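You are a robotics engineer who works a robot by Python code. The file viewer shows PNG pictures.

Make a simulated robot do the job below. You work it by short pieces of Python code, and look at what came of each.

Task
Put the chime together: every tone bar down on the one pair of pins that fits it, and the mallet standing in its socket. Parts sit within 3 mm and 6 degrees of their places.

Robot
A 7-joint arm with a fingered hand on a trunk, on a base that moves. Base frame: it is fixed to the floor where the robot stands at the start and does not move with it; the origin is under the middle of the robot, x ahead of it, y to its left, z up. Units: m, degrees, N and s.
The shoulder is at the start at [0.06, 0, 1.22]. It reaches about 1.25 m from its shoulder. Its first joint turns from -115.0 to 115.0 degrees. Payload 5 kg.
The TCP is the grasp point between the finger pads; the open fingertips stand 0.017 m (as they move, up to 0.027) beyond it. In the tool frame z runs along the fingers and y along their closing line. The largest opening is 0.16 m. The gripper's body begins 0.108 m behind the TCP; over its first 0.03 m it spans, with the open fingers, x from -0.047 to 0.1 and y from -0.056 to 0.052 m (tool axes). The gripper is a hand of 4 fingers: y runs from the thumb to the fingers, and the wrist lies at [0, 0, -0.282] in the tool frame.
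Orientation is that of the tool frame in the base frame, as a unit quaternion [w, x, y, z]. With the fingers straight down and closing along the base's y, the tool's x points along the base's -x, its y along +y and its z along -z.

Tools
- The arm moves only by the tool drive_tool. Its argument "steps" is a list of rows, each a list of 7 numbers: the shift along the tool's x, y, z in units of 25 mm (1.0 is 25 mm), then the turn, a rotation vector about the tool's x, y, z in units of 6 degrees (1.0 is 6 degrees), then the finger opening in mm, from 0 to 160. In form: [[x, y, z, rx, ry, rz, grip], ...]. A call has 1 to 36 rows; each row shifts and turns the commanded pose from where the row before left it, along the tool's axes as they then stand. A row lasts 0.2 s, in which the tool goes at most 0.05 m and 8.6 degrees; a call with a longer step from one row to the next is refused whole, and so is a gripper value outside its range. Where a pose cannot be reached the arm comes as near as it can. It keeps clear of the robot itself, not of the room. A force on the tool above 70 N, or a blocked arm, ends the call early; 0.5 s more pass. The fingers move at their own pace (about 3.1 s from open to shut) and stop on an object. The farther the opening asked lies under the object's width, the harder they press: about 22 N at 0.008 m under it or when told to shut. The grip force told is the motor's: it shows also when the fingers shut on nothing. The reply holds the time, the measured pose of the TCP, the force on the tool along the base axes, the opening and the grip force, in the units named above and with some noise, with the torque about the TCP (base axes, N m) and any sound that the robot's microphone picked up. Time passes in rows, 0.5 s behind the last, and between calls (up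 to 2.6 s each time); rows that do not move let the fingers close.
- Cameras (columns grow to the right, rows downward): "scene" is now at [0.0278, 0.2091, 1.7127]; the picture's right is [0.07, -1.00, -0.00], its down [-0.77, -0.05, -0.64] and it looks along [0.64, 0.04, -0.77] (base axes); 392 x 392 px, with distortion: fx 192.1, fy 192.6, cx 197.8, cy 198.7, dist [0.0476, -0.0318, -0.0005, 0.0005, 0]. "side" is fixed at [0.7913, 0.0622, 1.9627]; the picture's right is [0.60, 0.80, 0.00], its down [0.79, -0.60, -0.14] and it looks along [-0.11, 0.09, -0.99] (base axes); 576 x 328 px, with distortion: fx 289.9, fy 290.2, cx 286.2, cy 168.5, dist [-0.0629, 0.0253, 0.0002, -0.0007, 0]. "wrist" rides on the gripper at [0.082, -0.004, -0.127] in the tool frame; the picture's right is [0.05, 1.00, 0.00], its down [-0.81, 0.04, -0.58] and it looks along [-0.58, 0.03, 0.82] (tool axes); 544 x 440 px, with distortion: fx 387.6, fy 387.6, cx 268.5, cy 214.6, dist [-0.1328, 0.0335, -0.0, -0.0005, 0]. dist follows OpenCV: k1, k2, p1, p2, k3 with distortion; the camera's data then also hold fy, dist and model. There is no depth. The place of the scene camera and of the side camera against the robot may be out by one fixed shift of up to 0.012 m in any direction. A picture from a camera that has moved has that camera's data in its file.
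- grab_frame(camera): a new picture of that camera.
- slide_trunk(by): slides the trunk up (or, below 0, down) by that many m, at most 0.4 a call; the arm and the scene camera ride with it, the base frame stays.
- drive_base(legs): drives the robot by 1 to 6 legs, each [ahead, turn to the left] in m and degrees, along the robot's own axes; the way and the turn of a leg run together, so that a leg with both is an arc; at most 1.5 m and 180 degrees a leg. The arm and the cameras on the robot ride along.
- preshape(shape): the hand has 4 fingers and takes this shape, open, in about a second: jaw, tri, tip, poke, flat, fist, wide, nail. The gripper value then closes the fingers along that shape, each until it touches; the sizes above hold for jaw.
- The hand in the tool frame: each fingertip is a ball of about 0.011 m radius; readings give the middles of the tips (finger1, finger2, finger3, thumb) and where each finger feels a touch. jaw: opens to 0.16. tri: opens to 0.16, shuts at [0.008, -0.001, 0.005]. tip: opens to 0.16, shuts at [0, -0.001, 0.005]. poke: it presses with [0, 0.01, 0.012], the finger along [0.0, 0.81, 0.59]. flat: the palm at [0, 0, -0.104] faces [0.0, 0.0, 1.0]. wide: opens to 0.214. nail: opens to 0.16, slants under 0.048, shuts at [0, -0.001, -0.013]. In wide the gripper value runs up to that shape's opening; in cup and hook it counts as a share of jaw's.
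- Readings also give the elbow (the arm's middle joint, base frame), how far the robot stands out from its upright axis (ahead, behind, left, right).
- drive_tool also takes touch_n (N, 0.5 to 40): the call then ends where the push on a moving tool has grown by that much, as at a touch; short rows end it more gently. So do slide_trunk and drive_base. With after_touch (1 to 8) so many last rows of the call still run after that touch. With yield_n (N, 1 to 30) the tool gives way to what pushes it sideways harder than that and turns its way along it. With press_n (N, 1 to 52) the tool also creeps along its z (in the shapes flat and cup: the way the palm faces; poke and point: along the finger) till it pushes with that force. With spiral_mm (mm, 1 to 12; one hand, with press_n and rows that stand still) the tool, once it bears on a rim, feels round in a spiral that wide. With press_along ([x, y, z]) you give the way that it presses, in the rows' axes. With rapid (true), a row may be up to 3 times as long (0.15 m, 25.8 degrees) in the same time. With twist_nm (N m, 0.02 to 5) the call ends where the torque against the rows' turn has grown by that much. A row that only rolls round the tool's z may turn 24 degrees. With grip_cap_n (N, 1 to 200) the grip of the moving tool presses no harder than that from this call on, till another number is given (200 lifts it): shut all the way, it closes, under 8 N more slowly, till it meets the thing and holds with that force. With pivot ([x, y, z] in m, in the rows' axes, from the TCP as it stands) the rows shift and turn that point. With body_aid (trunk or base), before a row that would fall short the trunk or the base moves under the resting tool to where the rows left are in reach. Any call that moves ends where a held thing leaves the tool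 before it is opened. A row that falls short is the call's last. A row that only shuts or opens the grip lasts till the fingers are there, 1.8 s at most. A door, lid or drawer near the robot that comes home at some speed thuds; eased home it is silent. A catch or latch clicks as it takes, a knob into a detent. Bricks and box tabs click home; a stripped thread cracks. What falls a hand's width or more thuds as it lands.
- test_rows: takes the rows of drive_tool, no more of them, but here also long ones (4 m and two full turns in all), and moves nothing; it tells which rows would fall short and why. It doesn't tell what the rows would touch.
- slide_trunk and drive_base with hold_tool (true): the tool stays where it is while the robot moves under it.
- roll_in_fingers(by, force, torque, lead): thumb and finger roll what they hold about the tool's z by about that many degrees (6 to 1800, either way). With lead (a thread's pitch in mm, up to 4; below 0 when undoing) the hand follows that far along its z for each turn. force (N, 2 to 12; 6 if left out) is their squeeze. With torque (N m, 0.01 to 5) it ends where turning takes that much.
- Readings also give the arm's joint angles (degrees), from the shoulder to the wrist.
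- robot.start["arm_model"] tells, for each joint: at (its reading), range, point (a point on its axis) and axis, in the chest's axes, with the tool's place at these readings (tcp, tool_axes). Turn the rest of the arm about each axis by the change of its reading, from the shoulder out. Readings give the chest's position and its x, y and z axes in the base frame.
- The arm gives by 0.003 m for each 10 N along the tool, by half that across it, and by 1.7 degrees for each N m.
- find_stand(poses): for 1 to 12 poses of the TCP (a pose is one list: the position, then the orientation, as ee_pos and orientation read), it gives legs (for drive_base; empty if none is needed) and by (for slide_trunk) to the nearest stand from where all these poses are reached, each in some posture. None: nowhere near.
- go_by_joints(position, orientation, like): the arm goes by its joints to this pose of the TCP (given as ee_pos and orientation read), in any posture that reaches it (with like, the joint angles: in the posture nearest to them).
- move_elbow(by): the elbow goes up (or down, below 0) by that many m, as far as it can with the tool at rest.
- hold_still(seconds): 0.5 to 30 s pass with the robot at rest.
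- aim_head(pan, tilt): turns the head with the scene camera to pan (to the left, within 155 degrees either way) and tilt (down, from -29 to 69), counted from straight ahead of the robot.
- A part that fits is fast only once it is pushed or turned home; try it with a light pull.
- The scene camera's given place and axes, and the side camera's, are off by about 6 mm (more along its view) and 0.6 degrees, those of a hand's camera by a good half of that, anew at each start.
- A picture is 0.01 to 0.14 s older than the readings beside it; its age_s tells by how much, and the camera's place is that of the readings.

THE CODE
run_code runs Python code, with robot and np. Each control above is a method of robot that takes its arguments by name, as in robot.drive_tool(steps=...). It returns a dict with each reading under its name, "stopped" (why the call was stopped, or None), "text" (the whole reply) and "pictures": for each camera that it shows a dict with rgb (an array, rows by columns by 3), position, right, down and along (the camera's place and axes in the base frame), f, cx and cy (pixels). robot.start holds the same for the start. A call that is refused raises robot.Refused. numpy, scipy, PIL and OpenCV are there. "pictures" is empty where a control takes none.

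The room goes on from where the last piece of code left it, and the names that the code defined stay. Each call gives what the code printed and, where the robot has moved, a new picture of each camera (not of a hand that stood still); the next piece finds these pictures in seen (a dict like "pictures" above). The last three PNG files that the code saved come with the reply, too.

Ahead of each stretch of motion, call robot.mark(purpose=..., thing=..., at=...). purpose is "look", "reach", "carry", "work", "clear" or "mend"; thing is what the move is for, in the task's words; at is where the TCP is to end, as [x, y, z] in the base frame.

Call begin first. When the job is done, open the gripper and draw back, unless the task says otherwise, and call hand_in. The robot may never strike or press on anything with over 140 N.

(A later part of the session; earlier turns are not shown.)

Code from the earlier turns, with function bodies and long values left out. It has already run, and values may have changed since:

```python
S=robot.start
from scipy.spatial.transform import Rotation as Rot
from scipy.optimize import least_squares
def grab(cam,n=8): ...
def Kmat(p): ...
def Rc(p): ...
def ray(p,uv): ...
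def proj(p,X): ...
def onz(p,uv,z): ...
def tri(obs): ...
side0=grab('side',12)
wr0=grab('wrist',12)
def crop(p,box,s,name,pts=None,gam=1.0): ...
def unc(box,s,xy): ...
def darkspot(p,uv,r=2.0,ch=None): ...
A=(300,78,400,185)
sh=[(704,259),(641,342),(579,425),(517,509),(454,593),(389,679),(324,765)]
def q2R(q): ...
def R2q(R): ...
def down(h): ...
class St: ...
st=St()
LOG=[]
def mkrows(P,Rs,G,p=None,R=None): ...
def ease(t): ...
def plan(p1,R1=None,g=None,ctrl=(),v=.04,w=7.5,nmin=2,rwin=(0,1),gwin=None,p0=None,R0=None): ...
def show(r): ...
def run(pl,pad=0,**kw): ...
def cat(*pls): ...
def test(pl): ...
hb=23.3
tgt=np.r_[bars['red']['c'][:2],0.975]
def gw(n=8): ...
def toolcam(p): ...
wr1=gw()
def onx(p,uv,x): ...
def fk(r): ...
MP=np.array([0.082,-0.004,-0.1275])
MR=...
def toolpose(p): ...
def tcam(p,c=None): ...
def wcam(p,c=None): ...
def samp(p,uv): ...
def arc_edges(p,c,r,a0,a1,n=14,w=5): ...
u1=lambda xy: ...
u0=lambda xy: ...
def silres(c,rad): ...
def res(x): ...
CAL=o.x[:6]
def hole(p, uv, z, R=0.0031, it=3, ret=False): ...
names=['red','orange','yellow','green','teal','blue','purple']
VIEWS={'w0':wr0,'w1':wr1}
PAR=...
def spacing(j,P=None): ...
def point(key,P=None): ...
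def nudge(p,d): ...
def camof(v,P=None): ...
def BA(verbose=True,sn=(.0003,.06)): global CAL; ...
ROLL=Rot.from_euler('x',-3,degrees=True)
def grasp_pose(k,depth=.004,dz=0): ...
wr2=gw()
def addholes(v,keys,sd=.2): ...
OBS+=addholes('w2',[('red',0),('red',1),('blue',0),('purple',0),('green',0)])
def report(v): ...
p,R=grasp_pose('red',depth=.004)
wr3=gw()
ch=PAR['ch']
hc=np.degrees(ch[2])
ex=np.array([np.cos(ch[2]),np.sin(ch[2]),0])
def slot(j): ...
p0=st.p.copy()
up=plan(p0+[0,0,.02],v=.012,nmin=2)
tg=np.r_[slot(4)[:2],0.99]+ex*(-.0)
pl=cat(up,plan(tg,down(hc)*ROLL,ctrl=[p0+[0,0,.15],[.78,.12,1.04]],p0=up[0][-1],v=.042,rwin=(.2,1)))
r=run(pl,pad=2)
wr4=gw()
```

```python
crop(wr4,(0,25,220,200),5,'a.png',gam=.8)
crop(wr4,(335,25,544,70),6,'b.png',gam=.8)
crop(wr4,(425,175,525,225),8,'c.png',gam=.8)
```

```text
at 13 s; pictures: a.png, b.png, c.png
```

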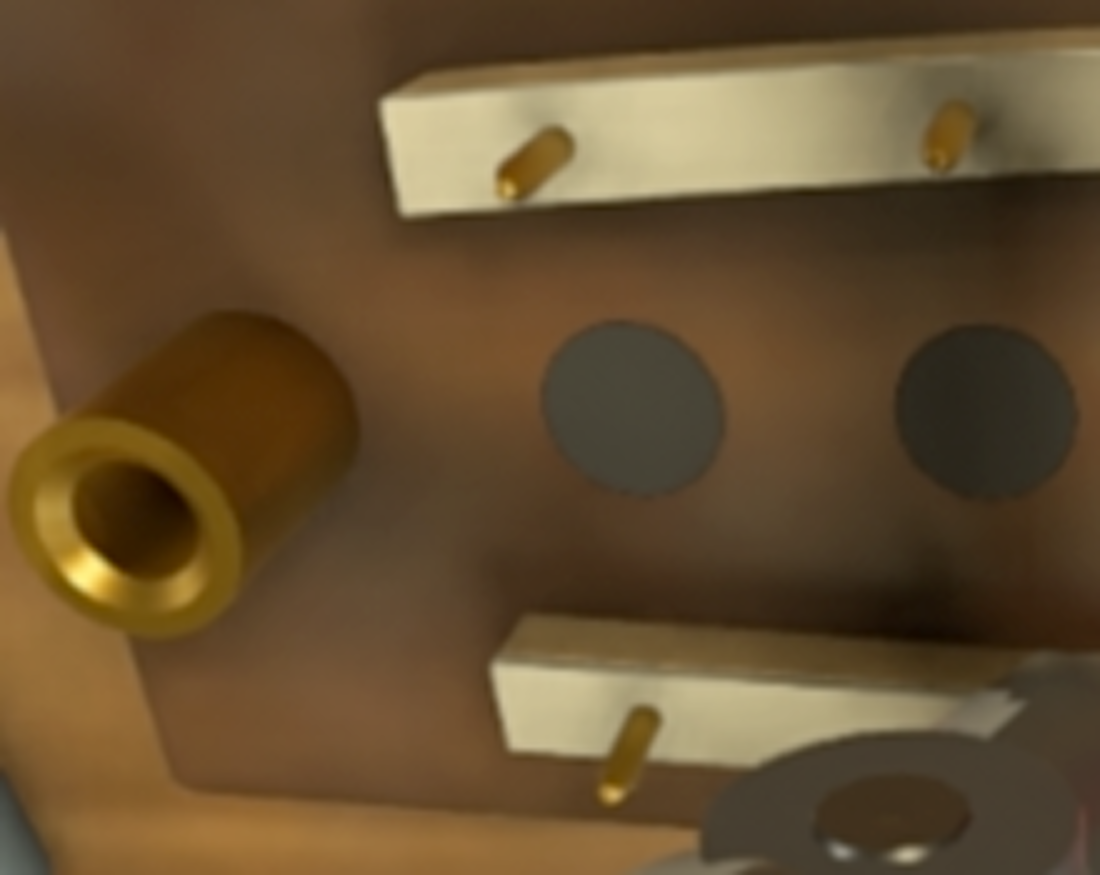

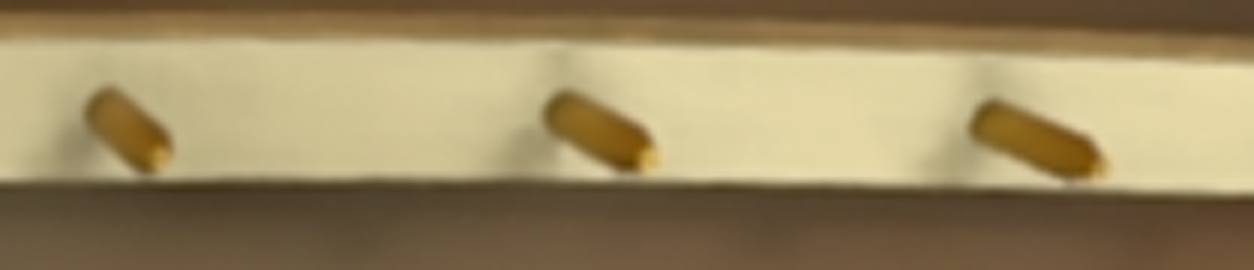

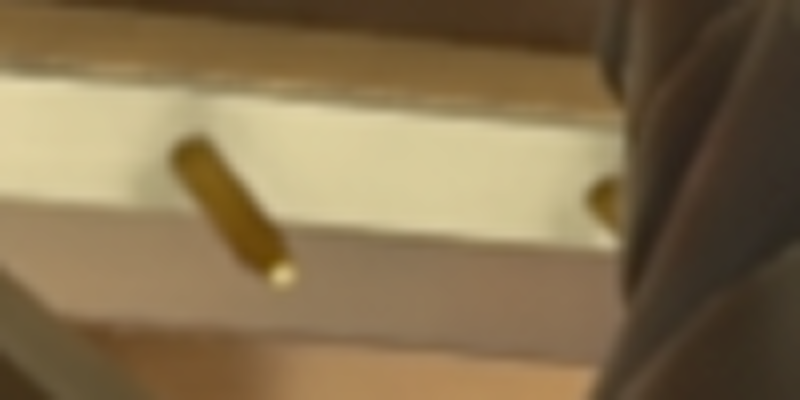

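```python
_point=point
def point(key,P=None):
    P=P or PAR
    if key[0]=='snd':
        c=P['ch']; t=(3-key[1])*c[3]; return np.array([c[0]-t*np.sin(c[2]),c[1]+t*np.cos(c[2]),P['zs'][0]])
    return _point(key,P)
PAR['zs']=np.array([.88]); PAR['sock']=np.array([.744,.277,.915])
ua=lambda xy:unc((0,25),5,xy); ub=lambda xy:unc((335,25),6,xy); uc=lambda xy:unc((425,175),8,xy)
new=[('foot',6,0,ua((553,147))),('pin',6,0,ua((508,187))),('foot',5,0,ua((956,121))),('pin',5,0,ua((937,159))),('foot',6,1,ua((644,721))),('pin',6,1,ua((610,795))),
 ('foot',3,0,ub((107,108))),('pin',3,0,ub((159,157))),('foot',2,0,ub((566,112))),('pin',2,0,ub((648,160))),('foot',1,0,ub((993,121))),('pin',1,0,ub((1097,167))),('foot',1,1,uc((192,155))),('pin',1,1,uc((283,274)))]
OBS=[o for o in OBS if o[0]!='w4']+[('w4',(a,j,i),u,.5) for a,j,i,u in new]
c4=camof('w4')
for j,q in {6:(126,106),5:(197,107),2:(401,114),1:(462,118)}.items():
    u,Rh=hole(c4,q,.88,R=.011,ret=True); print(j,u,Rh); OBS.append(('w4',('snd',j),u,.25))
cs_=camof('side')
for j in range(7):
    u=darkspot(side0,unc(A,10,sh[j]),4.0,ch=0); OBS.append(('side',('snd',j),u,.2))
OBS+=[('side',('sock',),unc(A,10,(262,843)),.25),('w4',('sock',),ua((126,526)),.7)]
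BA(sn=(.0006,.08))
c4=camof('w4')
crop(wr4,(0,0,544,240),2.3,'a.png',pts=proj(c4,[point((a,j,i)) for a in('pin','foot') for j in range(7) for i in(0,1)]+[point(('snd',j)) for j in range(7)]),gam=.8)
print(onz(c4,[ua((10,490)),ua((243,562)),ua((75,500)),ua((196,535)),ua((35,500)),ua((210,552))],PAR['sock'][2])-PAR['sock'])
```

```text
6 [126.287  106.7144] 0.011569461578274704
5 [196.923 107.728] 0.011884703872391924
2 [400.8931 114.5728] 0.01160728257144012
1 [461.8019 118.0422] 0.011621011912023116
cal [-0.25 -3.34  0.73] [ 0.017 -0.339 -0.072] sd [0.54 0.63 0.89] [0.09 0.12 0.11]
rad [0.0101 0.0128] sd [0.0005 0.0005]
side [2.94 0.51 2.97] [-0.105 -0.181 -0.04 ] sd [6.8  4.85 1.9 ] [0.24 0.36 0.09]
zb [0.8809] sd [0.0011]
sp [ 0.105  -0.0061] sd [0.0003 0.0001]
ch [0.7002 0.4456 0.2705 0.0419 0.9246 0.9077] sd [0.0007 0.0009 0.0023 0.0001 0.0012 0.0012]
bred [ 0.8466 -0.0723] 23.47
borange [0.7809 0.0794] 23.49
byellow [ 0.8905 -0.1735] 23.36
bgreen [0.8027 0.0289] 23.5
bteal [0.7589 0.1298] 22.97
bblue [ 0.8693 -0.1232] 23.44
bpurple [ 0.8246 -0.0217] 23.64
nw0 [-0.12 -0.27  0.15] [-0.029 -0.012 -0.028] sd [0.57 0.57 0.57] [0.07 0.07 0.07]
nw1 [ 0.45  0.04 -0.53] [ 0.009  0.001 -0.004] sd [0.45 0.44 0.48] [0.07 0.07 0.06]
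nw2 [-0.46  0.38  0.46] [ 0.026  0.001 -0.023] sd [0.48 0.45 0.49] [0.08 0.07 0.06]
zs [0.8935] sd [0.0012]
sock [0.7448 0.2806 0.929 ] sd [0.0009 0.001  0.0016]
nw4 [ 0.12 -0.15 -0.1 ] [0.012 0.005 0.054] sd [0.58 0.58 0.6 ] [0.07 0.08 0.08]
side rms 0.317; w0 rms 0.077; w1 rms 0.051; w2 rms 0.037; w4 rms 0.254; 
[[-0.0009 -0.0122  0.    ]
 [ 0.0009  0.0124  0.    ]
 [-0.0016 -0.0053  0.    ]
 [-0.0009  0.0074  0.    ]
 [-0.0005 -0.0096  0.    ]
 [ 0.0007  0.0089  0.    ]]
at 13 s; pictures: a.png
```

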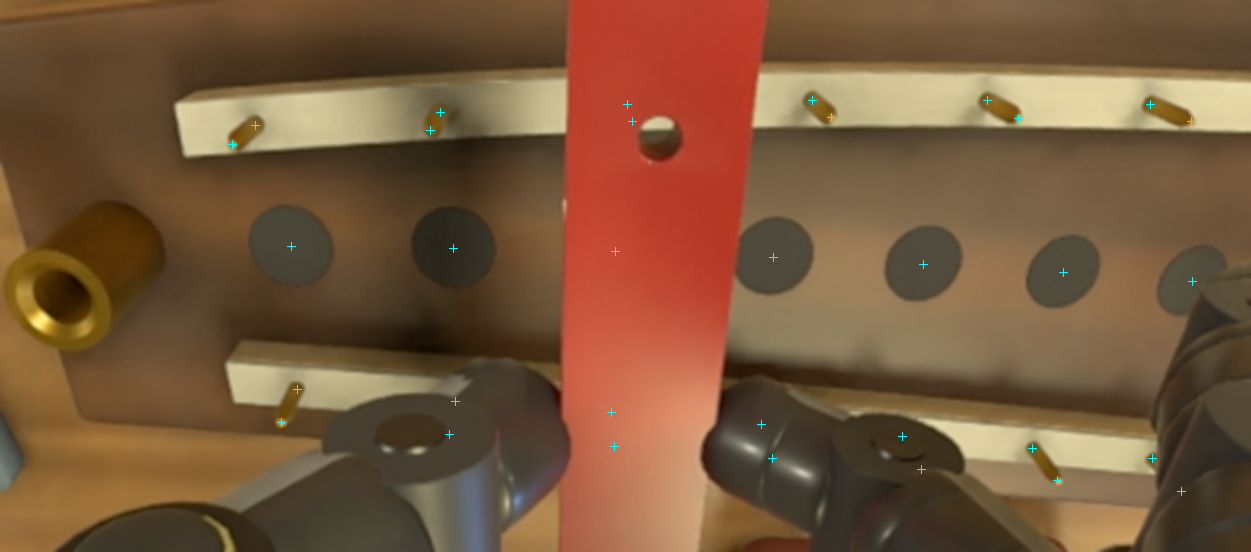

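```python
def edge_pt(p,X,n,w=.0015,N=31):
    rr=np.linspace(-w,w,N); uv=proj(p,X+rr[:,None]*n); s=samp(p,uv)**2
    a=s[:5].mean(0); b=s[-5:].mean(0); t=np.clip((s-b)@(a-b)/((a-b)@(a-b)+1e-6),0,1)
    return proj(p,X+n*(rr[0]+(t.sum()-.5)*(rr[1]-rr[0])))[0],np.linalg.norm(a-b)
def hole3(p,X,Rb,R=.003):
    # hole in a face with rotation Rb: express camera in the face's frame
    q=dict(p); Ri=Rb.inv(); q['position']=Ri.apply(p['position']-X)
    for k in('right','down','along'): q[k]=Ri.apply(p[k])
    return hole(q,proj(p,X)[0],0.,R=R,ret=True)
BW=.025
def barfit(w,k,c0=None,R0=None,fitW=False,fixlevel=False,verbose=True,draw=None):
    # bar frame: origin top-face centre, x toward far end, z up; result in the tool frame
    cam=tcam(w); j=names.index(k); s=spacing(j); L=s/.552
    R0=(down(0)*ROLL).inv() if R0 is None else R0; c0=np.array([0,0,.0013]) if c0 is None else c0
    x=np.r_[c0,0,0,0,BW,L]
    for it,wd in enumerate((.003,.0015,.0012)):
        Rb=R0*Rot.from_rotvec(x[3:6]); T=lambda v:x[:3]+Rb.apply(v)
        H=[hole3(cam,T([sg*s/2,0,0]),Rb)[0] for sg in(-1,1)]
        E=[]
        for xx in np.r_[np.linspace(-L/2+.004,-.018,14),np.linspace(.024,L/2-.004,10)]:
            for sg in(-1,1):
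                X=T([xx,sg*x[6]/2,0]); u=proj(cam,X)[0]
                if u[1]<4: continue
                u,c=edge_pt(cam,X,Rb.apply([0,sg,0]),wd)
                if c>25: E.append((1,sg,u))
        for yy in np.linspace(-.008,.008,5):
            u,c=edge_pt(cam,T([x[7]/2,yy,0]),Rb.apply([1,0,0]),wd*2)
            if c>25: E.append((0,1,u))
        D=ray(cam,[e[2] for e in E]); ax=np.array([e[0] for e in E]); sg=np.array([e[1] for e in E])
        def res(x):
            Rb=R0*Rot.from_rotvec(x[3:6]); o=Rb.inv().apply(cam['position']-x[:3]); d=Rb.inv().apply(D); Q=o-d*(o[2]/d[:,2])[:,None]
            re=(Q[np.arange(len(Q)),ax]*sg-np.where(ax==1,x[6],x[7])/2)/np.where(ax==1,.00015,.0004)
            rh=(proj(cam,x[:3]+Rb.apply([[-s/2,0,0],[s/2,0,0]]))-H).ravel()/.1
            return np.r_[re,rh,x[3]/np.radians(1),x[4]/np.radians(.01 if fixlevel else 3),(x[6]-BW)/(.001 if fitW else .00015),(x[7]-L)/(.003 if fitW else .0004)]
        o=least_squares(res,x,loss='soft_l1',x_scale=.001); x=o.x
    Rb=R0*Rot.from_rotvec(x[3:6])
    if verbose: print(k,'c mm',(x[:3]*1e3).round(2),'rot',np.degrees(x[3:6]).round(2),'W,L',(x[6:]*1e3).round(2),round(L*1e3,2),'holes',np.round(H,2).ravel(),'rms',np.sqrt((o.fun**2).mean()).round(2),'sd',(np.sqrt(np.diag(np.linalg.pinv(o.jac.T@o.jac)))[:3]*1e3).round(2))
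    if draw: crop(w,(180,0,400,380),2.6,draw,pts=np.vstack([[e[2] for e in E],H]),gam=.8)
    return x[:3],Rb
def lying(w,k,v=None):
    cam=wcam(w); t,R=toolpose(w); b=PAR['b'+k]
    return R.inv().apply(np.r_[b[:2],PAR['zb']]-t),R.inv()*Rot.from_euler('z',b[2])
barfit(wr2,'red',*lying(wr2,'red'),fitW=True,fixlevel=True)
barfit(wr2,'red',*lying(wr2,'red'),fitW=True)
barfit(wr3,'red',fitW=True)
barfit(wr3,'red')
barfit(wr4,'red',fitW=True)
inh=barfit(wr4,'red',draw='a.png')
```

```text
red c mm [-1.62 -1.21 24.89] rot [-0.61  0.    0.  ] W,L [ 26.17 190.21] 190.27 holes [280.43  46.2  267.06 257.17] rms 0.51 sd [0.05 0.03 0.12]
red c mm [-1.55 -1.22 24.69] rot [-0.6   0.14  0.01] W,L [ 26.13 190.41] 190.27 holes [280.43  46.2  267.06 257.17] rms 0.51 sd [0.17 0.03 0.49]
red c mm [-0.78 -0.02  1.33] rot [-0.86  0.31  0.11] W,L [ 26.06 190.58] 190.27 holes [286.28  59.38 269.61 288.68] rms 0.67 sd [0.16 0.04 0.41]
red c mm [-0.75 -0.03  1.26] rot [-0.55  0.34  0.11] W,L [ 26.01 190.41] 190.27 holes [286.27  59.38 269.61 288.68] rms 1.16 sd [0.14 0.04 0.35]
red c mm [-0.97  0.08  1.59] rot [-1.07  0.33  0.1 ] W,L [ 26.   199.54] 190.27 holes [286.67  59.82 269.57 288.53] rms 0.79 sd [0.17 0.04 0.42]
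red c mm [-1.08  0.09  1.87] rot [-0.79  0.1   0.07] W,L [ 26.02 198.64] 190.27 holes [286.67  59.82 269.57 288.53] rms 3.1 sd [0.17 0.04 0.43]
at 13 s; pictures: a.png
```

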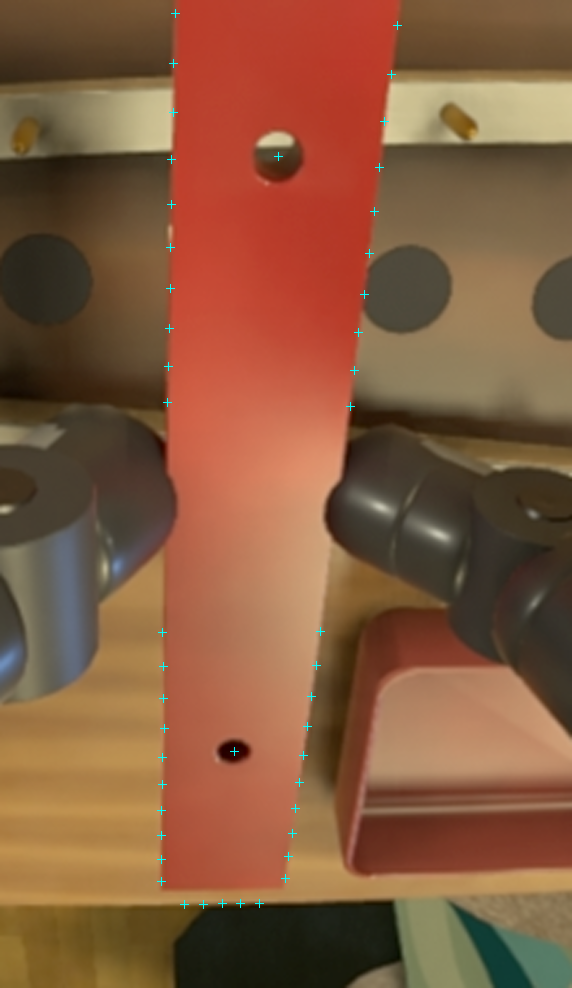

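```python
BW=.026
import inspect
_edge=edge_pt
def edge_pt(p,X,n,w=.0015,N=31): return _edge(p,X,n,min(w,.003),N)
inh=barfit(wr4,'red')
def place_pose(j,inh,dz,dy=0,dx=0):
    # tool pose that holds the bar dz above its seat
    c,Rb=inh; ch=PAR['ch']
    Rw=Rot.from_euler('z',ch[2]); rv=((down(0)*ROLL)*Rb).as_rotvec(); 
    Rb2=(down(0)*ROLL).inv()*Rot.from_rotvec([0,rv[1],rv[2]])   # roll is not trusted
    R=Rw*Rb2.inv(); X=np.r_[slot(j)[:2],ch[5]+.010+dz]+Rw.apply([dx,dy,0])
    return X-R.apply(c),R
def predcam(p,R):
    q=tcam(wr4); q['position']=p+R.apply(q['position'])
    for k in('right','down','along'): q[k]=R.apply(q[k])
    return q
pts=[]
for j in(0,3,6):
    p,R=place_pose(j,inh,.027,-.026); pts+=list(proj(predcam(p,R),[point((a,j,i)) for a in('pin','foot') for i in(0,1)]))
crop(wr4,(180,0,420,330),3,'a.png',pts=pts,gam=.8)
```

```text
red c mm [-0.92  0.07  1.47] rot [-1.15  0.43  0.11] W,L [ 25.99 190.2 ] 190.27 holes [286.67  59.83 269.57 288.53] rms 0.65 sd [0.13 0.04 0.32]
at 13 s; pictures: a.png
```

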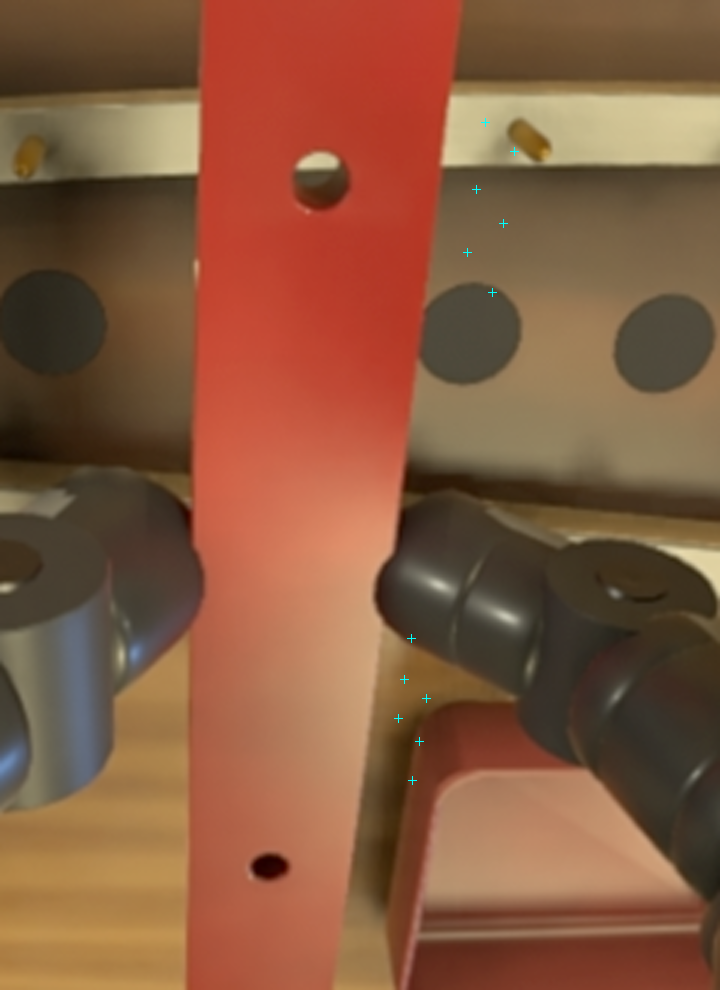

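```python
def snap(v=None):
    w=gw(); w['cmd']=(st.p.copy(),st.R); w['r']=st.last
    if v: VIEWS[v]=w
    return w
p,R=place_pose(0,inh,.027,-.025)
r=run(plan(p,R,v=.035),pad=2)
w=snap('w5'); print(((toolpose(w)[0]-st.p)*1e3).round(2))
inh=barfit(w,'red')
c=camof('w5')
crop(w,(0,0,544,330),2,'a.png',pts=proj(c,[point((a,j,i)) for a in('pin','foot') for j in range(3) for i in(0,1)]),gam=.8)
crop(w,(320,20,380,70),12,'b.png',gam=.8); crop(w,(295,220,345,275),12,'c.png',gam=.8)
```

```text
t 14.8 pos [0.6735, 0.5432, 0.9467] dpos mm [1.1 0.8 0.6] drot [ 0.03  0.27 -0.33] F [0.2, -0.3, -1.7] M [0.0, -0.04, -0.02] gap 0.0226 gf 13.9 stop None
[-0.48 -0.99  0.43]
red c mm [-1.28  0.03  1.6 ] rot [-0.57  0.62  0.13] W,L [ 26.03 190.21] 190.27 holes [286.64  60.98 269.47 288.57] rms 0.79 sd [0.13 0.04 0.32]
at 15 s; pictures: scene, wrist, side, a.png, b.png, c.png
```

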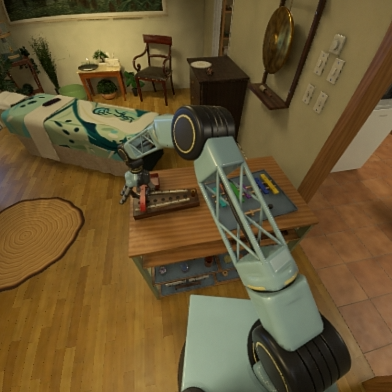

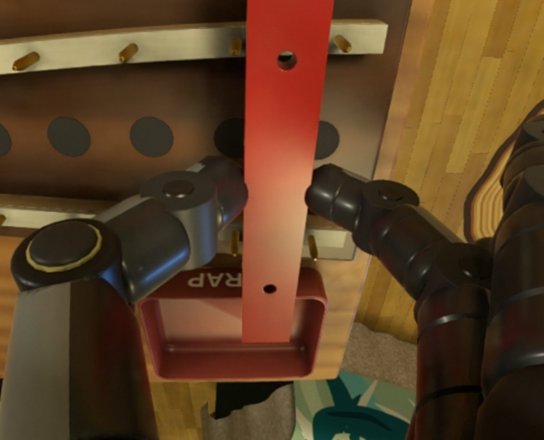

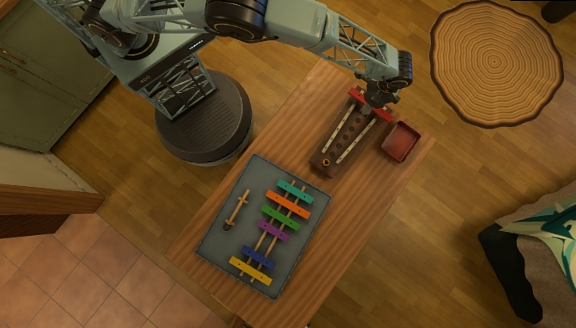

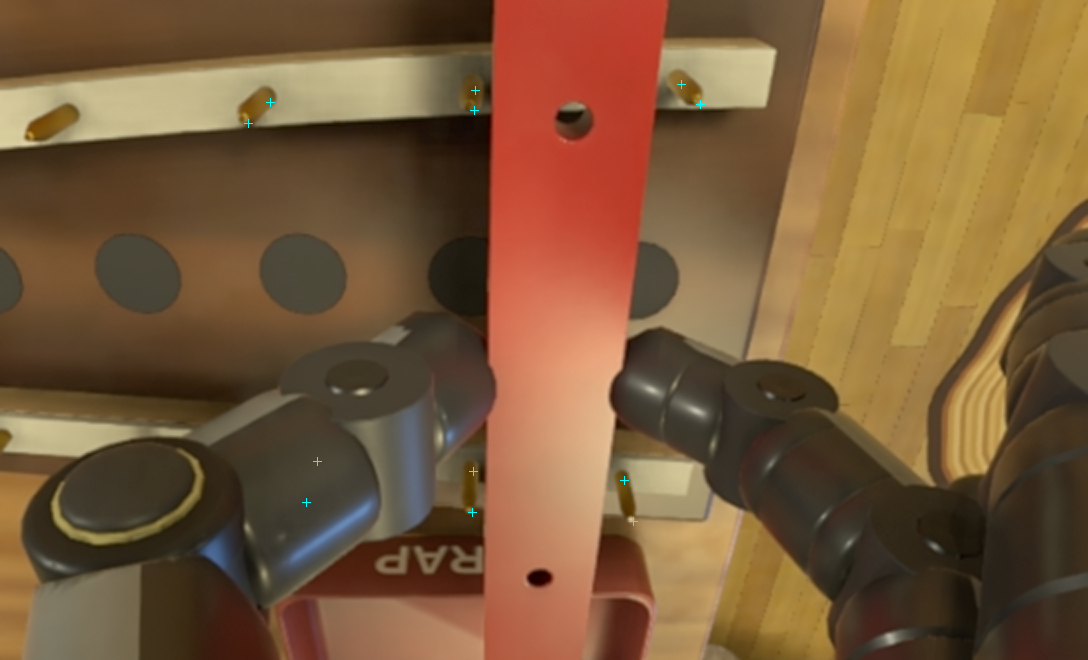

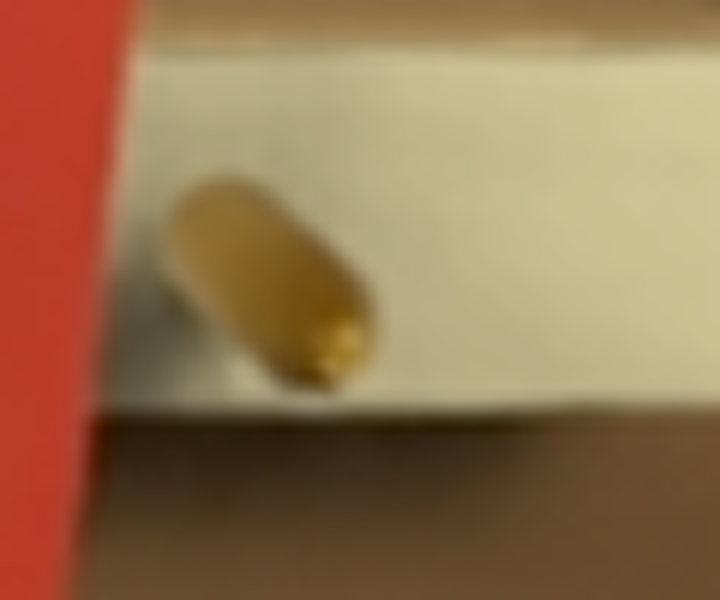

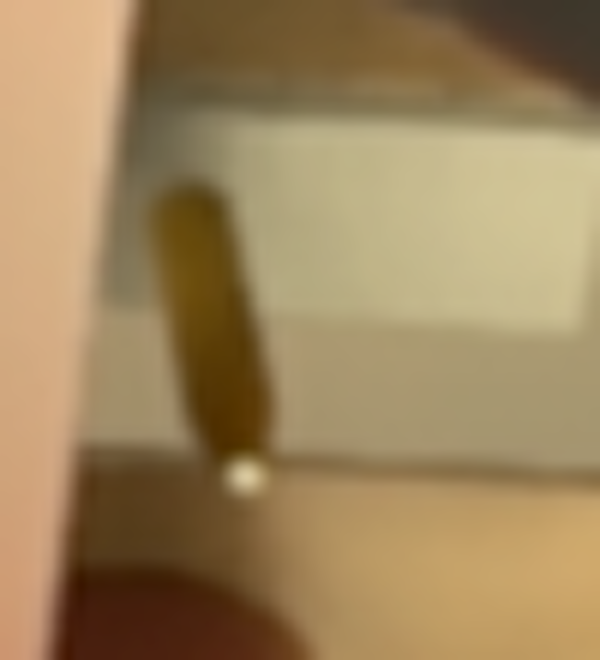

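```python
def hole(p,uv,z,R=.003,it=4,ret=False):
    X=onz(p,uv,z)[0]; an=np.linspace(0,2*np.pi,32,endpoint=False); dv=np.c_[np.cos(an),np.sin(an),0*an]
    for n in range(it):
        w=(.55,.45,.3,.3)[n]*min(R,.005); rr=R+np.linspace(-w,w,31); E=[];Wt=[]
        for d in dv:
            s=samp(p,proj(p,X+rr[:,None]*d))**2; a=s[:4].mean(0); b=s[-4:].mean(0)
            t=np.clip((s-b)@(a-b)/((a-b)@(a-b)+1e-6),0,1)
            E.append(X+d*(rr[0]+(t.sum()-.5)*(rr[1]-rr[0]))); Wt.append(min(np.linalg.norm(a-b),30))
        E=np.array(E); Wt=np.array(Wt)/30
        o=least_squares(lambda x:Wt*(np.linalg.norm(E[:,:2]-x[:2],axis=1)-x[2])*1e4,[X[0],X[1],R],loss='cauchy' if n>0 else 'soft_l1',x_scale=1e-3)
        X=np.r_[o.x[:2],z]
    return (proj(p,X)[0],o.x[2]) if ret else proj(p,X)[0]
barfit(wr3,'red'); barfit(wr4,'red'); inh=barfit(w,'red')
ua=lambda xy:unc((320,20),12,xy); ub=lambda xy:unc((295,220),12,xy)
new=[('foot',0,0,ua((220,232))),('pin',0,0,ua((336,350))),('foot',0,1,ub((190,216))),('pin',0,1,ub((244,475)))]
OBS=[o for o in OBS if o[0]!='w5']+[('w5',(a,j,i),u,.3) for a,j,i,u in new]
c=camof('w5')
for j in(2,3):
    X=point(('snd',j)); u,Rh=hole(c,proj(c,X)[0],X[2],R=.011,ret=True); print(j,u,u-proj(c,X)[0],Rh); OBS.append(('w5',('snd',j),u,.2))
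crop(w,(0,30,260,85),5,'a.png',gam=.8); crop(w,(215,220,255,270),12,'b.png',gam=.7); crop(w,(265,40,310,80),14,'c.png',gam=.7,pts=[hole3(tcam(w),inh[0]+inh[1].apply([-spacing(0)/2,0,0]),inh[1])[0]])
```

```text
red c mm [-0.84 -0.02  1.41] rot [-0.82  0.28  0.11] W,L [ 26.07 190.38] 190.27 holes [286.35  59.49 269.52 288.67] rms 0.61 sd [0.13 0.04 0.32]
red c mm [-1.02  0.07  1.59] rot [-0.94  0.41  0.11] W,L [ 26.   190.23] 190.27 holes [286.57  60.01 269.48 288.5 ] rms 0.57 sd [0.13 0.03 0.32]
red c mm [-0.97  0.01  1.3 ] rot [-0.59  0.63  0.13] W,L [ 25.98 190.16] 190.27 holes [286.61  60.22 269.41 288.55] rms 0.68 sd [0.13 0.03 0.32]
2 [151.134  137.1262] [-1.9294 -2.3302] 0.010993985455833211
3 [ 68.6602 136.919 ] [-1.9494 -2.3224] 0.010995839834383302
at 15 s; pictures: a.png, b.png, c.png
```

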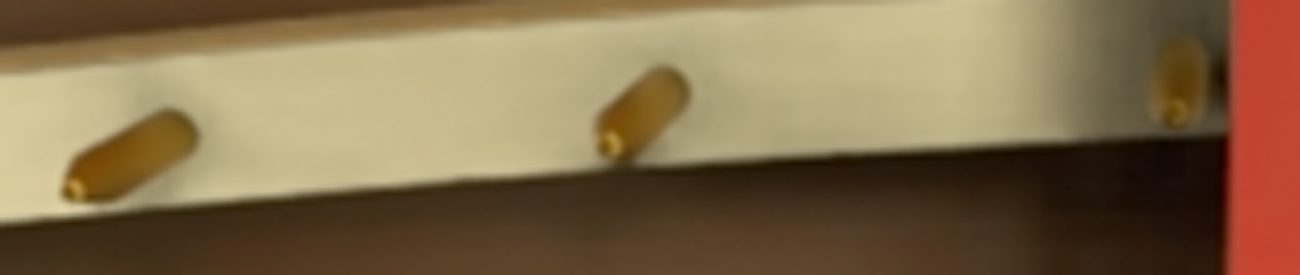

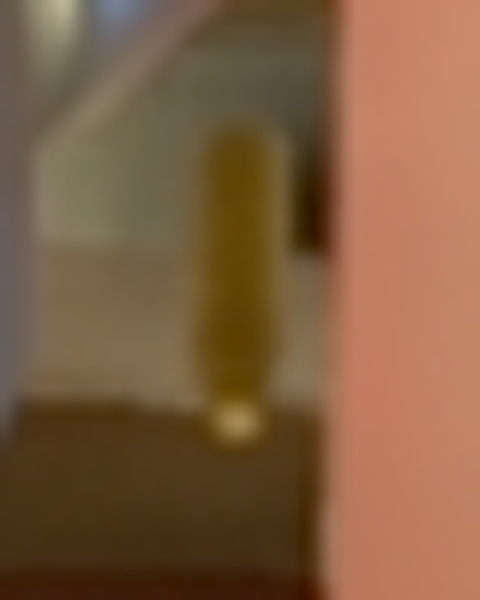

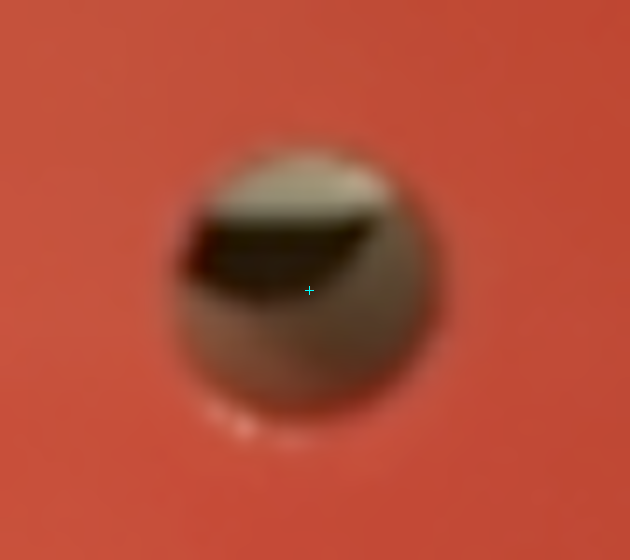

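```python
ua=lambda xy:unc((0,30),5,xy); ub=lambda xy:unc((215,220),12,xy)
new=[('foot',3,0,ua((172,135))),('pin',3,0,ua((76,188))),('foot',2,0,ua((665,91))),('pin',2,0,ua((611,145))),('foot',1,0,ua((1181,62))),('pin',1,0,ua((1176,112))),('foot',1,1,ub((243,158))),('pin',1,1,ub((237,420)))]
OBS+=[('w5',(a,j,i),u,.35) for a,j,i,u in new]
OBS=[o for o in OBS if not(o[0]=='w4' and o[1][0]=='snd')]
c=camof('w4')
for j in(6,5,2,1):
    X=point(('snd',j)); u,Rh=hole(c,proj(c,X)[0],X[2],R=.011,ret=True); OBS.append(('w4',('snd',j),u,.2))
BA(sn=(.0006,.08))
def fitted(c):
    M=Rot.from_rotvec(CAL[3:]).as_matrix()@MR; R=Rot.from_matrix(Rc(c)@M.T); return c['position']-R.apply(MP+CAL[:3]),R
for v in ('w4','w5'): report(v)
for o in OBS:
    if o[0]=='w5': print(o[1],(proj(camof('w5'),point(o[1]))[0]-o[2]).round(2),end='; ')
inh=barfit(w,'red')
```

```text
cal [-0.38 -3.48  0.74] [-0.004 -0.308 -0.122] sd [0.52 0.61 0.88] [0.08 0.11 0.1 ]
rad [0.0101 0.0128] sd [0.0005 0.0005]
side [2.78 0.79 2.09] [-0.127 -0.178  0.002] sd [6.79 4.74 1.74] [0.24 0.36 0.07]
zb [0.881] sd [0.0011]
sp [ 0.1049 -0.0061] sd [0.0002 0.    ]
ch [0.6998 0.4451 0.2708 0.0419 0.9246 0.9074] sd [0.0006 0.0008 0.0018 0.0001 0.001  0.001 ]
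bred [ 0.8464 -0.0723] 23.52
borange [0.7807 0.0793] 23.56
byellow [ 0.8904 -0.1734] 23.43
bgreen [0.8025 0.0288] 23.52
bteal [0.7587 0.1296] 23.01
bblue [ 0.8691 -0.1232] 23.49
bpurple [ 0.8243 -0.0217] 23.67
nw0 [ 0.01 -0.34  0.15] [-0.041 -0.027 -0.039] sd [0.56 0.57 0.56] [0.07 0.07 0.07]
nw1 [ 0.38  0.06 -0.55] [ 0.008  0.006 -0.006] sd [0.45 0.44 0.48] [0.07 0.07 0.06]
nw2 [-0.58  0.41  0.48] [ 0.028  0.004 -0.023] sd [0.48 0.45 0.49] [0.08 0.07 0.06]
zs [0.8933] sd [0.0011]
sock [0.7445 0.2803 0.929 ] sd [0.0009 0.0009 0.0016]
nw4 [-0.17 -0.48 -0.32] [-0.015  0.009  0.041] sd [0.45 0.48 0.46] [0.07 0.07 0.06]
nw5 [0.32 0.33 0.22] [0.035 0.005 0.032] sd [0.5  0.52 0.46] [0.07 0.07 0.06]
side rms 0.321; w0 rms 0.067; w1 rms 0.051; w2 rms 0.04; w4 rms 0.253; w5 rms 0.26; 
w4 cmd [-0.18  0.21 -0.36] [-0.22  0.2  -0.07]
w4 cam [0.22 0.46 0.34] [ 0.01 -0.01 -0.04]
w4 fk [-0.85  0.93  0.04] [ 0.01  0.04 -0.13]
w4 ee [-1.11  0.07 -1.16] [-0.07 -0.06 -0.32]
w5 cmd [ 0.19  0.54 -0.67] [-0.13 -0.16 -0.01]
w5 cam [-0.29 -0.45 -0.23] [-0.03 -0.01 -0.03]
w5 fk [-0.78  1.59 -0.72] [-0.04  0.16 -0.18]
w5 ee [ 1.29  1.38 -0.09] [-0.1   0.11 -0.34]
('foot', 0, 0) [0.27 0.32]; ('pin', 0, 0) [ 0.18 -0.08]; ('foot', 0, 1) [-0.17  0.17]; ('pin', 0, 1) [-0.06 -0.5 ]; ('snd', 2) [0.14 0.05]; ('snd', 3) [0.1  0.03]; ('foot', 3, 0) [ 0.34 -0.28]; ('pin', 3, 0) [-0.48  0.58]; ('foot', 2, 0) [0.02 0.12]; ('pin', 2, 0) [-0.37 -0.19]; ('foot', 1, 0) [-0.25 -0.01]; ('pin', 1, 0) [-0.06 -0.28]; ('foot', 1, 1) [-0.09  0.34]; ('pin', 1, 1) [-0.08 -0.34]; red c mm [-0.96 -0.01  1.26] rot [-0.62  0.65  0.18] W,L [ 25.96 189.98] 190.11 holes [286.61  60.22 269.41 288.55] rms 0.68 sd [0.13 0.03 0.33]
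at 15 s; pictures: none, as the robot has not moved
```

```python
def corrected(p,R,v_or_cam):
    c=camof(v_or_cam) if isinstance(v_or_cam,str) else v_or_cam
    t,Rt=fitted(c); p0,R0=c['cmd']
    return p+(p0-t), R0*Rt.inv()*R
p,R=corrected(*place_pose(0,inh,.020),'w5')
r=run(plan(p,R,ctrl=[p+[0,0,.007]],v=.012),pad=2)
w=snap(); 
def localize(w,obs,verbose=True):
    c0=wcam(w)
    X=[point(k) for k,u,s in obs]; U=np.array([u for k,u,s in obs]); sd=np.array([s for k,u,s in obs])[:,None]
    o=least_squares(lambda d:np.r_[((proj(nudge(c0,d),X)-U)/sd).ravel(),d[:3]/.0007,d[3:]/np.radians(.07)],np.zeros(6),loss='soft_l1',f_scale=2,x_scale=.001)
    c=nudge(c0,o.x)
    if verbose: print('nudge',(o.x[:3]*1e3).round(2),np.degrees(o.x[3:]).round(2),'res',(proj(c,X)-U).round(2).tolist())
    return c
def sndobs(w,js):
    c=wcam(w); out=[]
    for j in js:
        X=point(('snd',j)); u=proj(c,X)[0]
        if not 25<u[0]<520: continue
        u,Rh=hole(c,u,X[2],R=.011,ret=True)
        if abs(Rh-.011)<.0003: out.append((('snd',j),u,.2))
        else: print('bad snd',j,Rh)
    return out
def miss(c,inh,j):
    t,R=fitted(c); Rw=Rot.from_euler('z',PAR['ch'][2])
    for i in(0,1):
        X=t+R.apply(inh[0]+inh[1].apply([(i-.5)*spacing(j),0,-.010])); print('hole bottom - pin tip mm',(Rw.inv().apply(X-point(('pin',j,i)))*1e3).round(2))
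c=localize(w,sndobs(w,(1,2,3))); inh=barfit(w,'red'); miss(c,inh,0)
crop(w,(0,0,544,330),2,'a.png',pts=proj(c,[point((a,j,i)) for a in('pin','foot') for j in range(3) for i in(0,1)]),gam=.7)
crop(w,(265,40,310,80),14,'c.png',gam=.6)
```

```text
t 16.2 pos [0.6646, 0.5672, 0.937] dpos mm [-0.8  0.8 -1. ] drot [ 0.29  0.08 -0.06] F [-0.3, -0.3, -1.5] M [0.01, 0.01, 0.04] gap 0.0226 gf 14.4 stop None
nudge [ 1.03 -0.76  0.23] [-0.03 -0.03  0.02] res [[-0.07, -0.17], [0.04, 0.2]]
red c mm [-1.   -0.02  1.35] rot [-0.82  0.56  0.15] W,L [ 25.97 190.25] 190.11 holes [286.53  60.23 269.45 288.58] rms 0.72 sd [0.14 0.04 0.36]
hole bottom - pin tip mm [-0.05  0.53  2.09]
hole bottom - pin tip mm [-0.06  0.29  2.35]
at 16 s; pictures: scene, wrist, side, a.png, c.png
```

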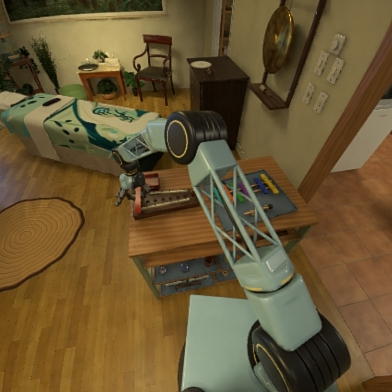

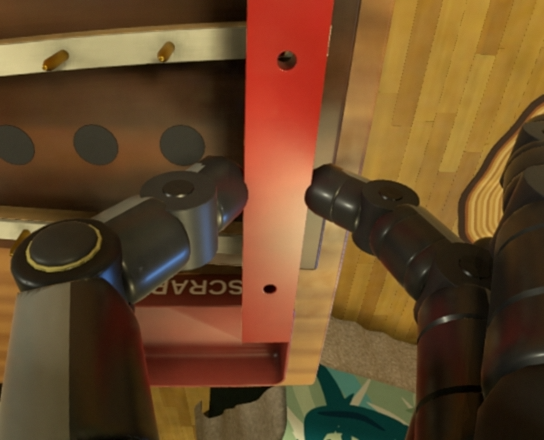

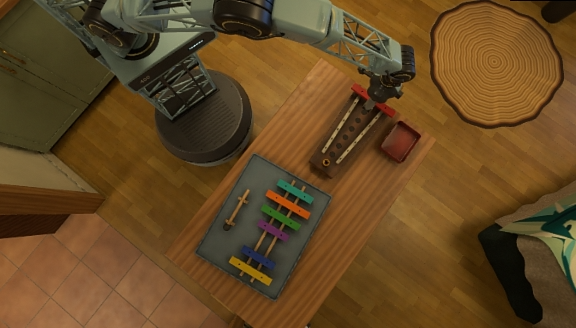

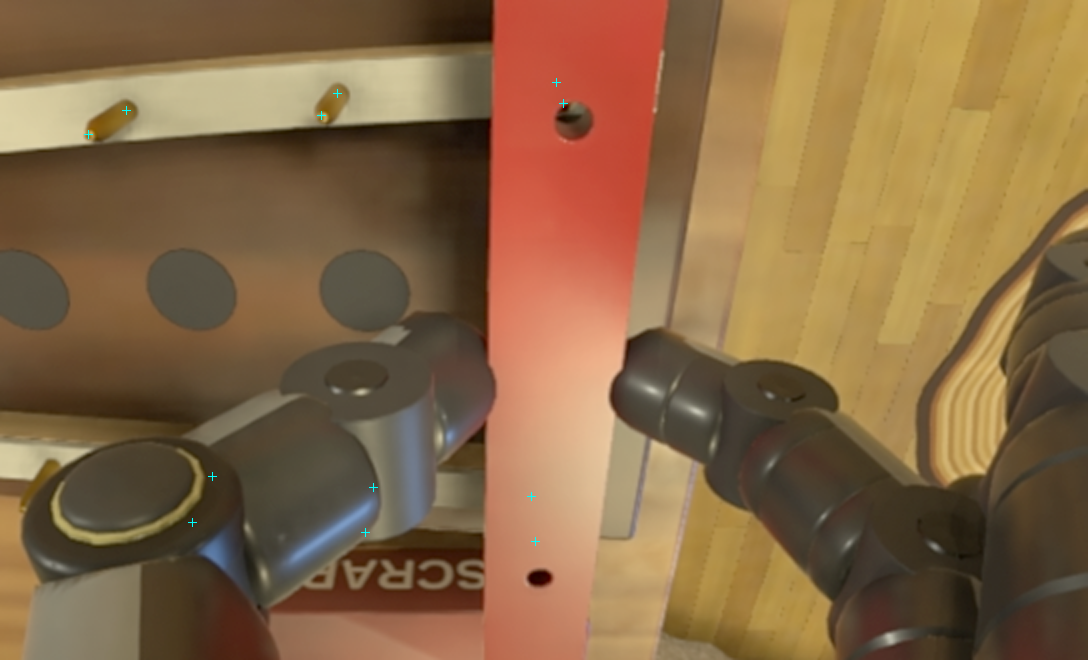

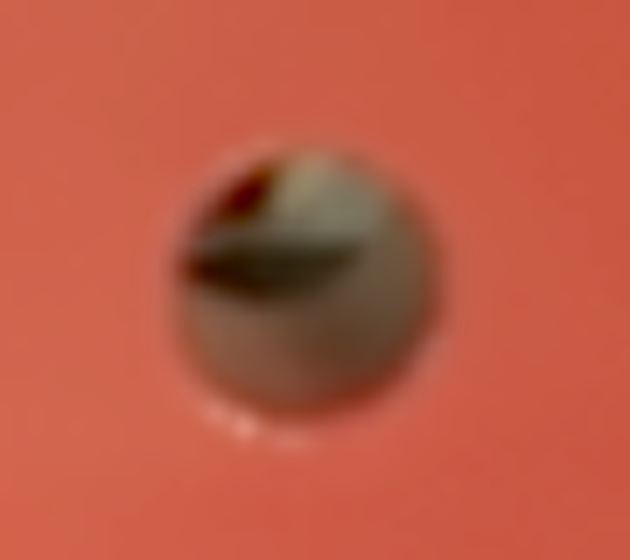

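```python
p,R=corrected(*place_pose(0,inh,0.0),c)
r=run(plan(p,R,v=.005),touch_n=3.5,pad=2); print(r['text'])
w=snap(); c=localize(w,sndobs(w,(2,))); inh=barfit(w,'red'); miss(c,inh,0)
crop(w,(100,0,444,330),3,'a.png',gam=.7)
```

```text
t 18.0 pos [0.6649, 0.5667, 0.919] dpos mm [-0.7  0.8  0.5] drot [-0.03  0.02 -0.18] F [-0.7, 0.6, 1.7] M [0.01, 0.01, -0.02] gap 0.0226 gf 13.7 stop None
time_s: 18.0
ee_pos: [0.6649, 0.5667, 0.919]
orientation: [0.002, -0.133, 0.991, 0.024]
contact_force: [-0.7, 0.6, 1.7]
mean force: [-0.43, 0.08, -0.09]
moment: [0.01, 0.01, -0.02]
finger_gap: 0.0226
gripper_force: 13.7
shape: tip
fingertips: [[0.0303, 0.1022, 0.0024], [0.0002, 0.0194, 0.0061], [-0.0306, 0.1019, 0.0022], [-0.0005, -0.0231, 0.0037]]
touch: [-, [0.0001, 0.0134, 0.0049], -, [-0.0005, -0.0138, 0.0044]]
joint angles: [-31.3, 57.7, 19.4, 73.8, -18.7, 49.8, -51.4]
elbow: [0.4318, 0.2428, 1.4539]
joints allow a turn about the tool's z of: [270.0, -140.0]
trunk travel left (down, up): [-0.575, 0.415]
robot x, y, heading: [0.0007, -0.0013, -0.0]
stands out: [0.732, 0.31, 0.69, 0.35]
chest position: [-0.0001, 0.001, 1.2203]
chest axes: [[1.0, 0.0001, -0.0001], [-0.0001, 1.0, -0.0003], [0.0001, 0.0003, 1.0]]
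head pan, tilt: [3.9, 50.4]
nudge [0.6  0.17 0.32] [ 0.   -0.02  0.01] res [[0.0, 0.02]]
red c mm [-1.21  0.05  1.28] rot [-0.38  0.75  0.1 ] W,L [ 26.02 189.93] 190.11 holes [286.79  61.1  269.29 288.75] rms 0.75 sd [0.14 0.03 0.35]
hole bottom - pin tip mm [  0.04   0.56 -16.32]
hole bottom - pin tip mm [  0.04   0.2  -16.67]
at 18 s; pictures: scene, wrist, side, a.png
```

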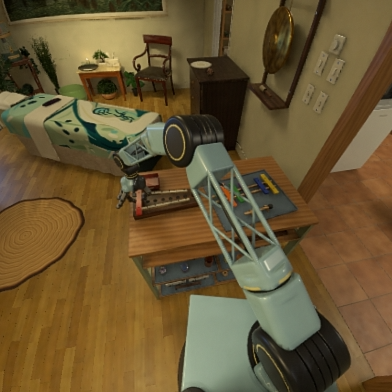

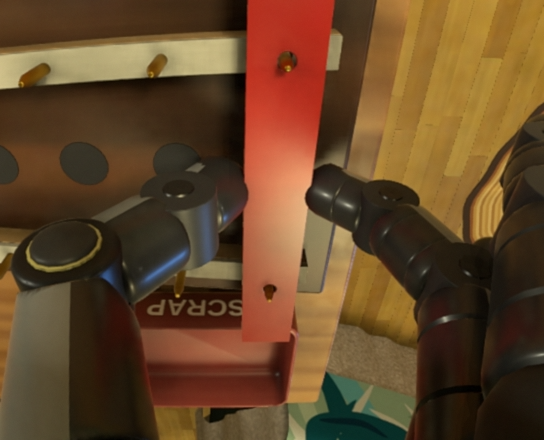

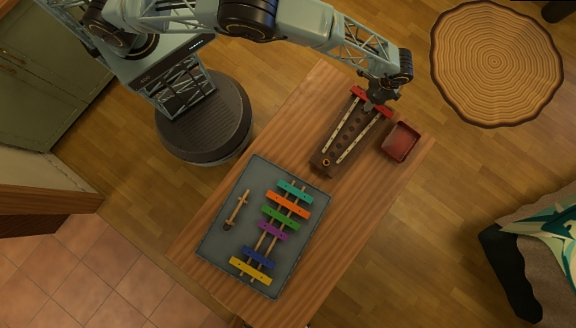

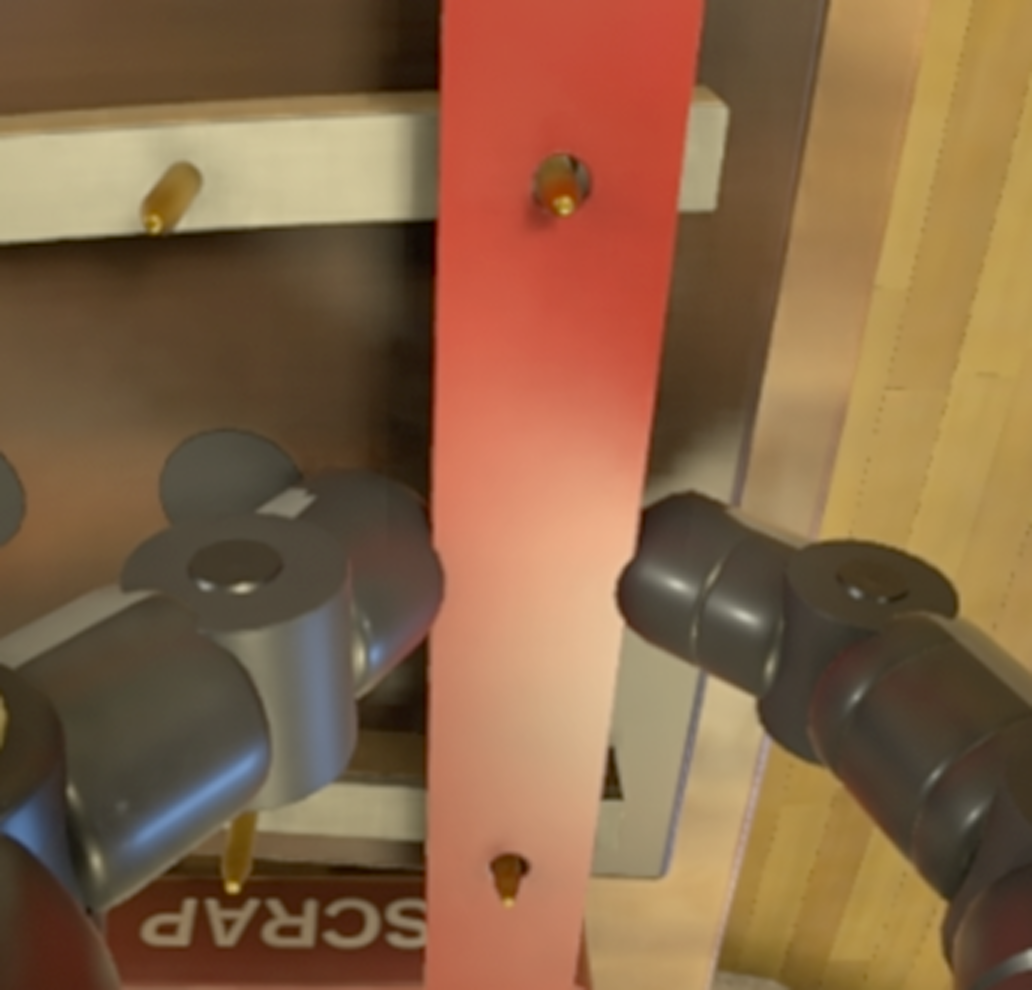

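```python
def fl(p): return [round(float(x),4) for x in p]
def release(k,g=31,up=.035):
    p1=st.p+[0,0,up]
    robot.mark(purpose='clear',thing=k+' tone bar',at=fl(p1))
    a=([st.p.copy()],[st.R],[g])
    return run(cat(a,plan(p1,g=g,v=.015)))
def reach(k,g=31):
    p,R=grasp_pose(k,dz=.024)
    robot.mark(purpose='reach',thing=k+' tone bar',at=fl(grasp_pose(k)[0]))
    z=1.03
    pl=plan(p,R,g,ctrl=[np.r_[st.p[:2]*.85+p[:2]*.15,z],np.r_[p[:2],z+.01]],v=.045,rwin=(0,.85))
    print(len(pl[0]),'rows'); return run(pl,pad=2)
release('red'); r=reach('orange'); print(r['fingertips'])
w=snap(); 
def seebar(w,k):
    c,Rb=barfit(w,k,*lying(w,k),fixlevel=True); 
    p0,R0=w['cmd']; X=p0+R0.apply(c); e=(R0*Rb).apply([1,0,0]); h=np.arctan2(e[1],e[0])
    print('bar via cmd',X,np.degrees(h).round(2),'model',PAR['b'+k][:2],PAR['zb'],np.degrees(PAR['b'+k][2]).round(2))
    return X,h
X,h=seebar(w,'orange')
crop(w,(0,0,544,380),2,'a.png',pts=proj(wcam(w),[point(('bar',k,i)) for k in names for i in(0,1)]),gam=.7)
sd1=grab('side'); crop(sd1,(215,70,420,295),5,'b.png',gam=.7)
```

```text
t 20.2 pos [0.665, 0.5669, 0.9519] dpos mm [-0.6  1.  -1.6] drot [-0.03  0.02 -0.18] F [0.0, 0.2, 0.6] M [-0.01, -0.01, -0.03] gap 0.0321 gf 0.0 stop None
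17 rows
t 24.0 pos [0.7798, 0.0787, 0.9054] dpos mm [-0.9 -0.6 -0.9] drot [ 0.23  0.24 -0.13] F [0.4, -0.4, 1.0] M [0.02, -0.01, -0.02] gap 0.0321 gf 0.1 stop None
[[0.0304, 0.1243, -0.0147], [-0.0002, 0.0258, 0.0055], [-0.0299, 0.1247, -0.0157], [0.0011, -0.0275, 0.0046]]
orange c mm [-0.5  -1.43 24.92] rot [-0.49  0.   -0.14] W,L [ 26.16 178.92] 179.07 holes [279.8   51.39 266.94 251.1 ] rms 0.58 sd [0.05 0.03 0.12]
bar via cmd [0.7812 0.0794 0.8813] 23.68 model [0.7807 0.0793] [0.881] 23.56
at 24 s; pictures: scene, wrist, side, a.png, b.png
```

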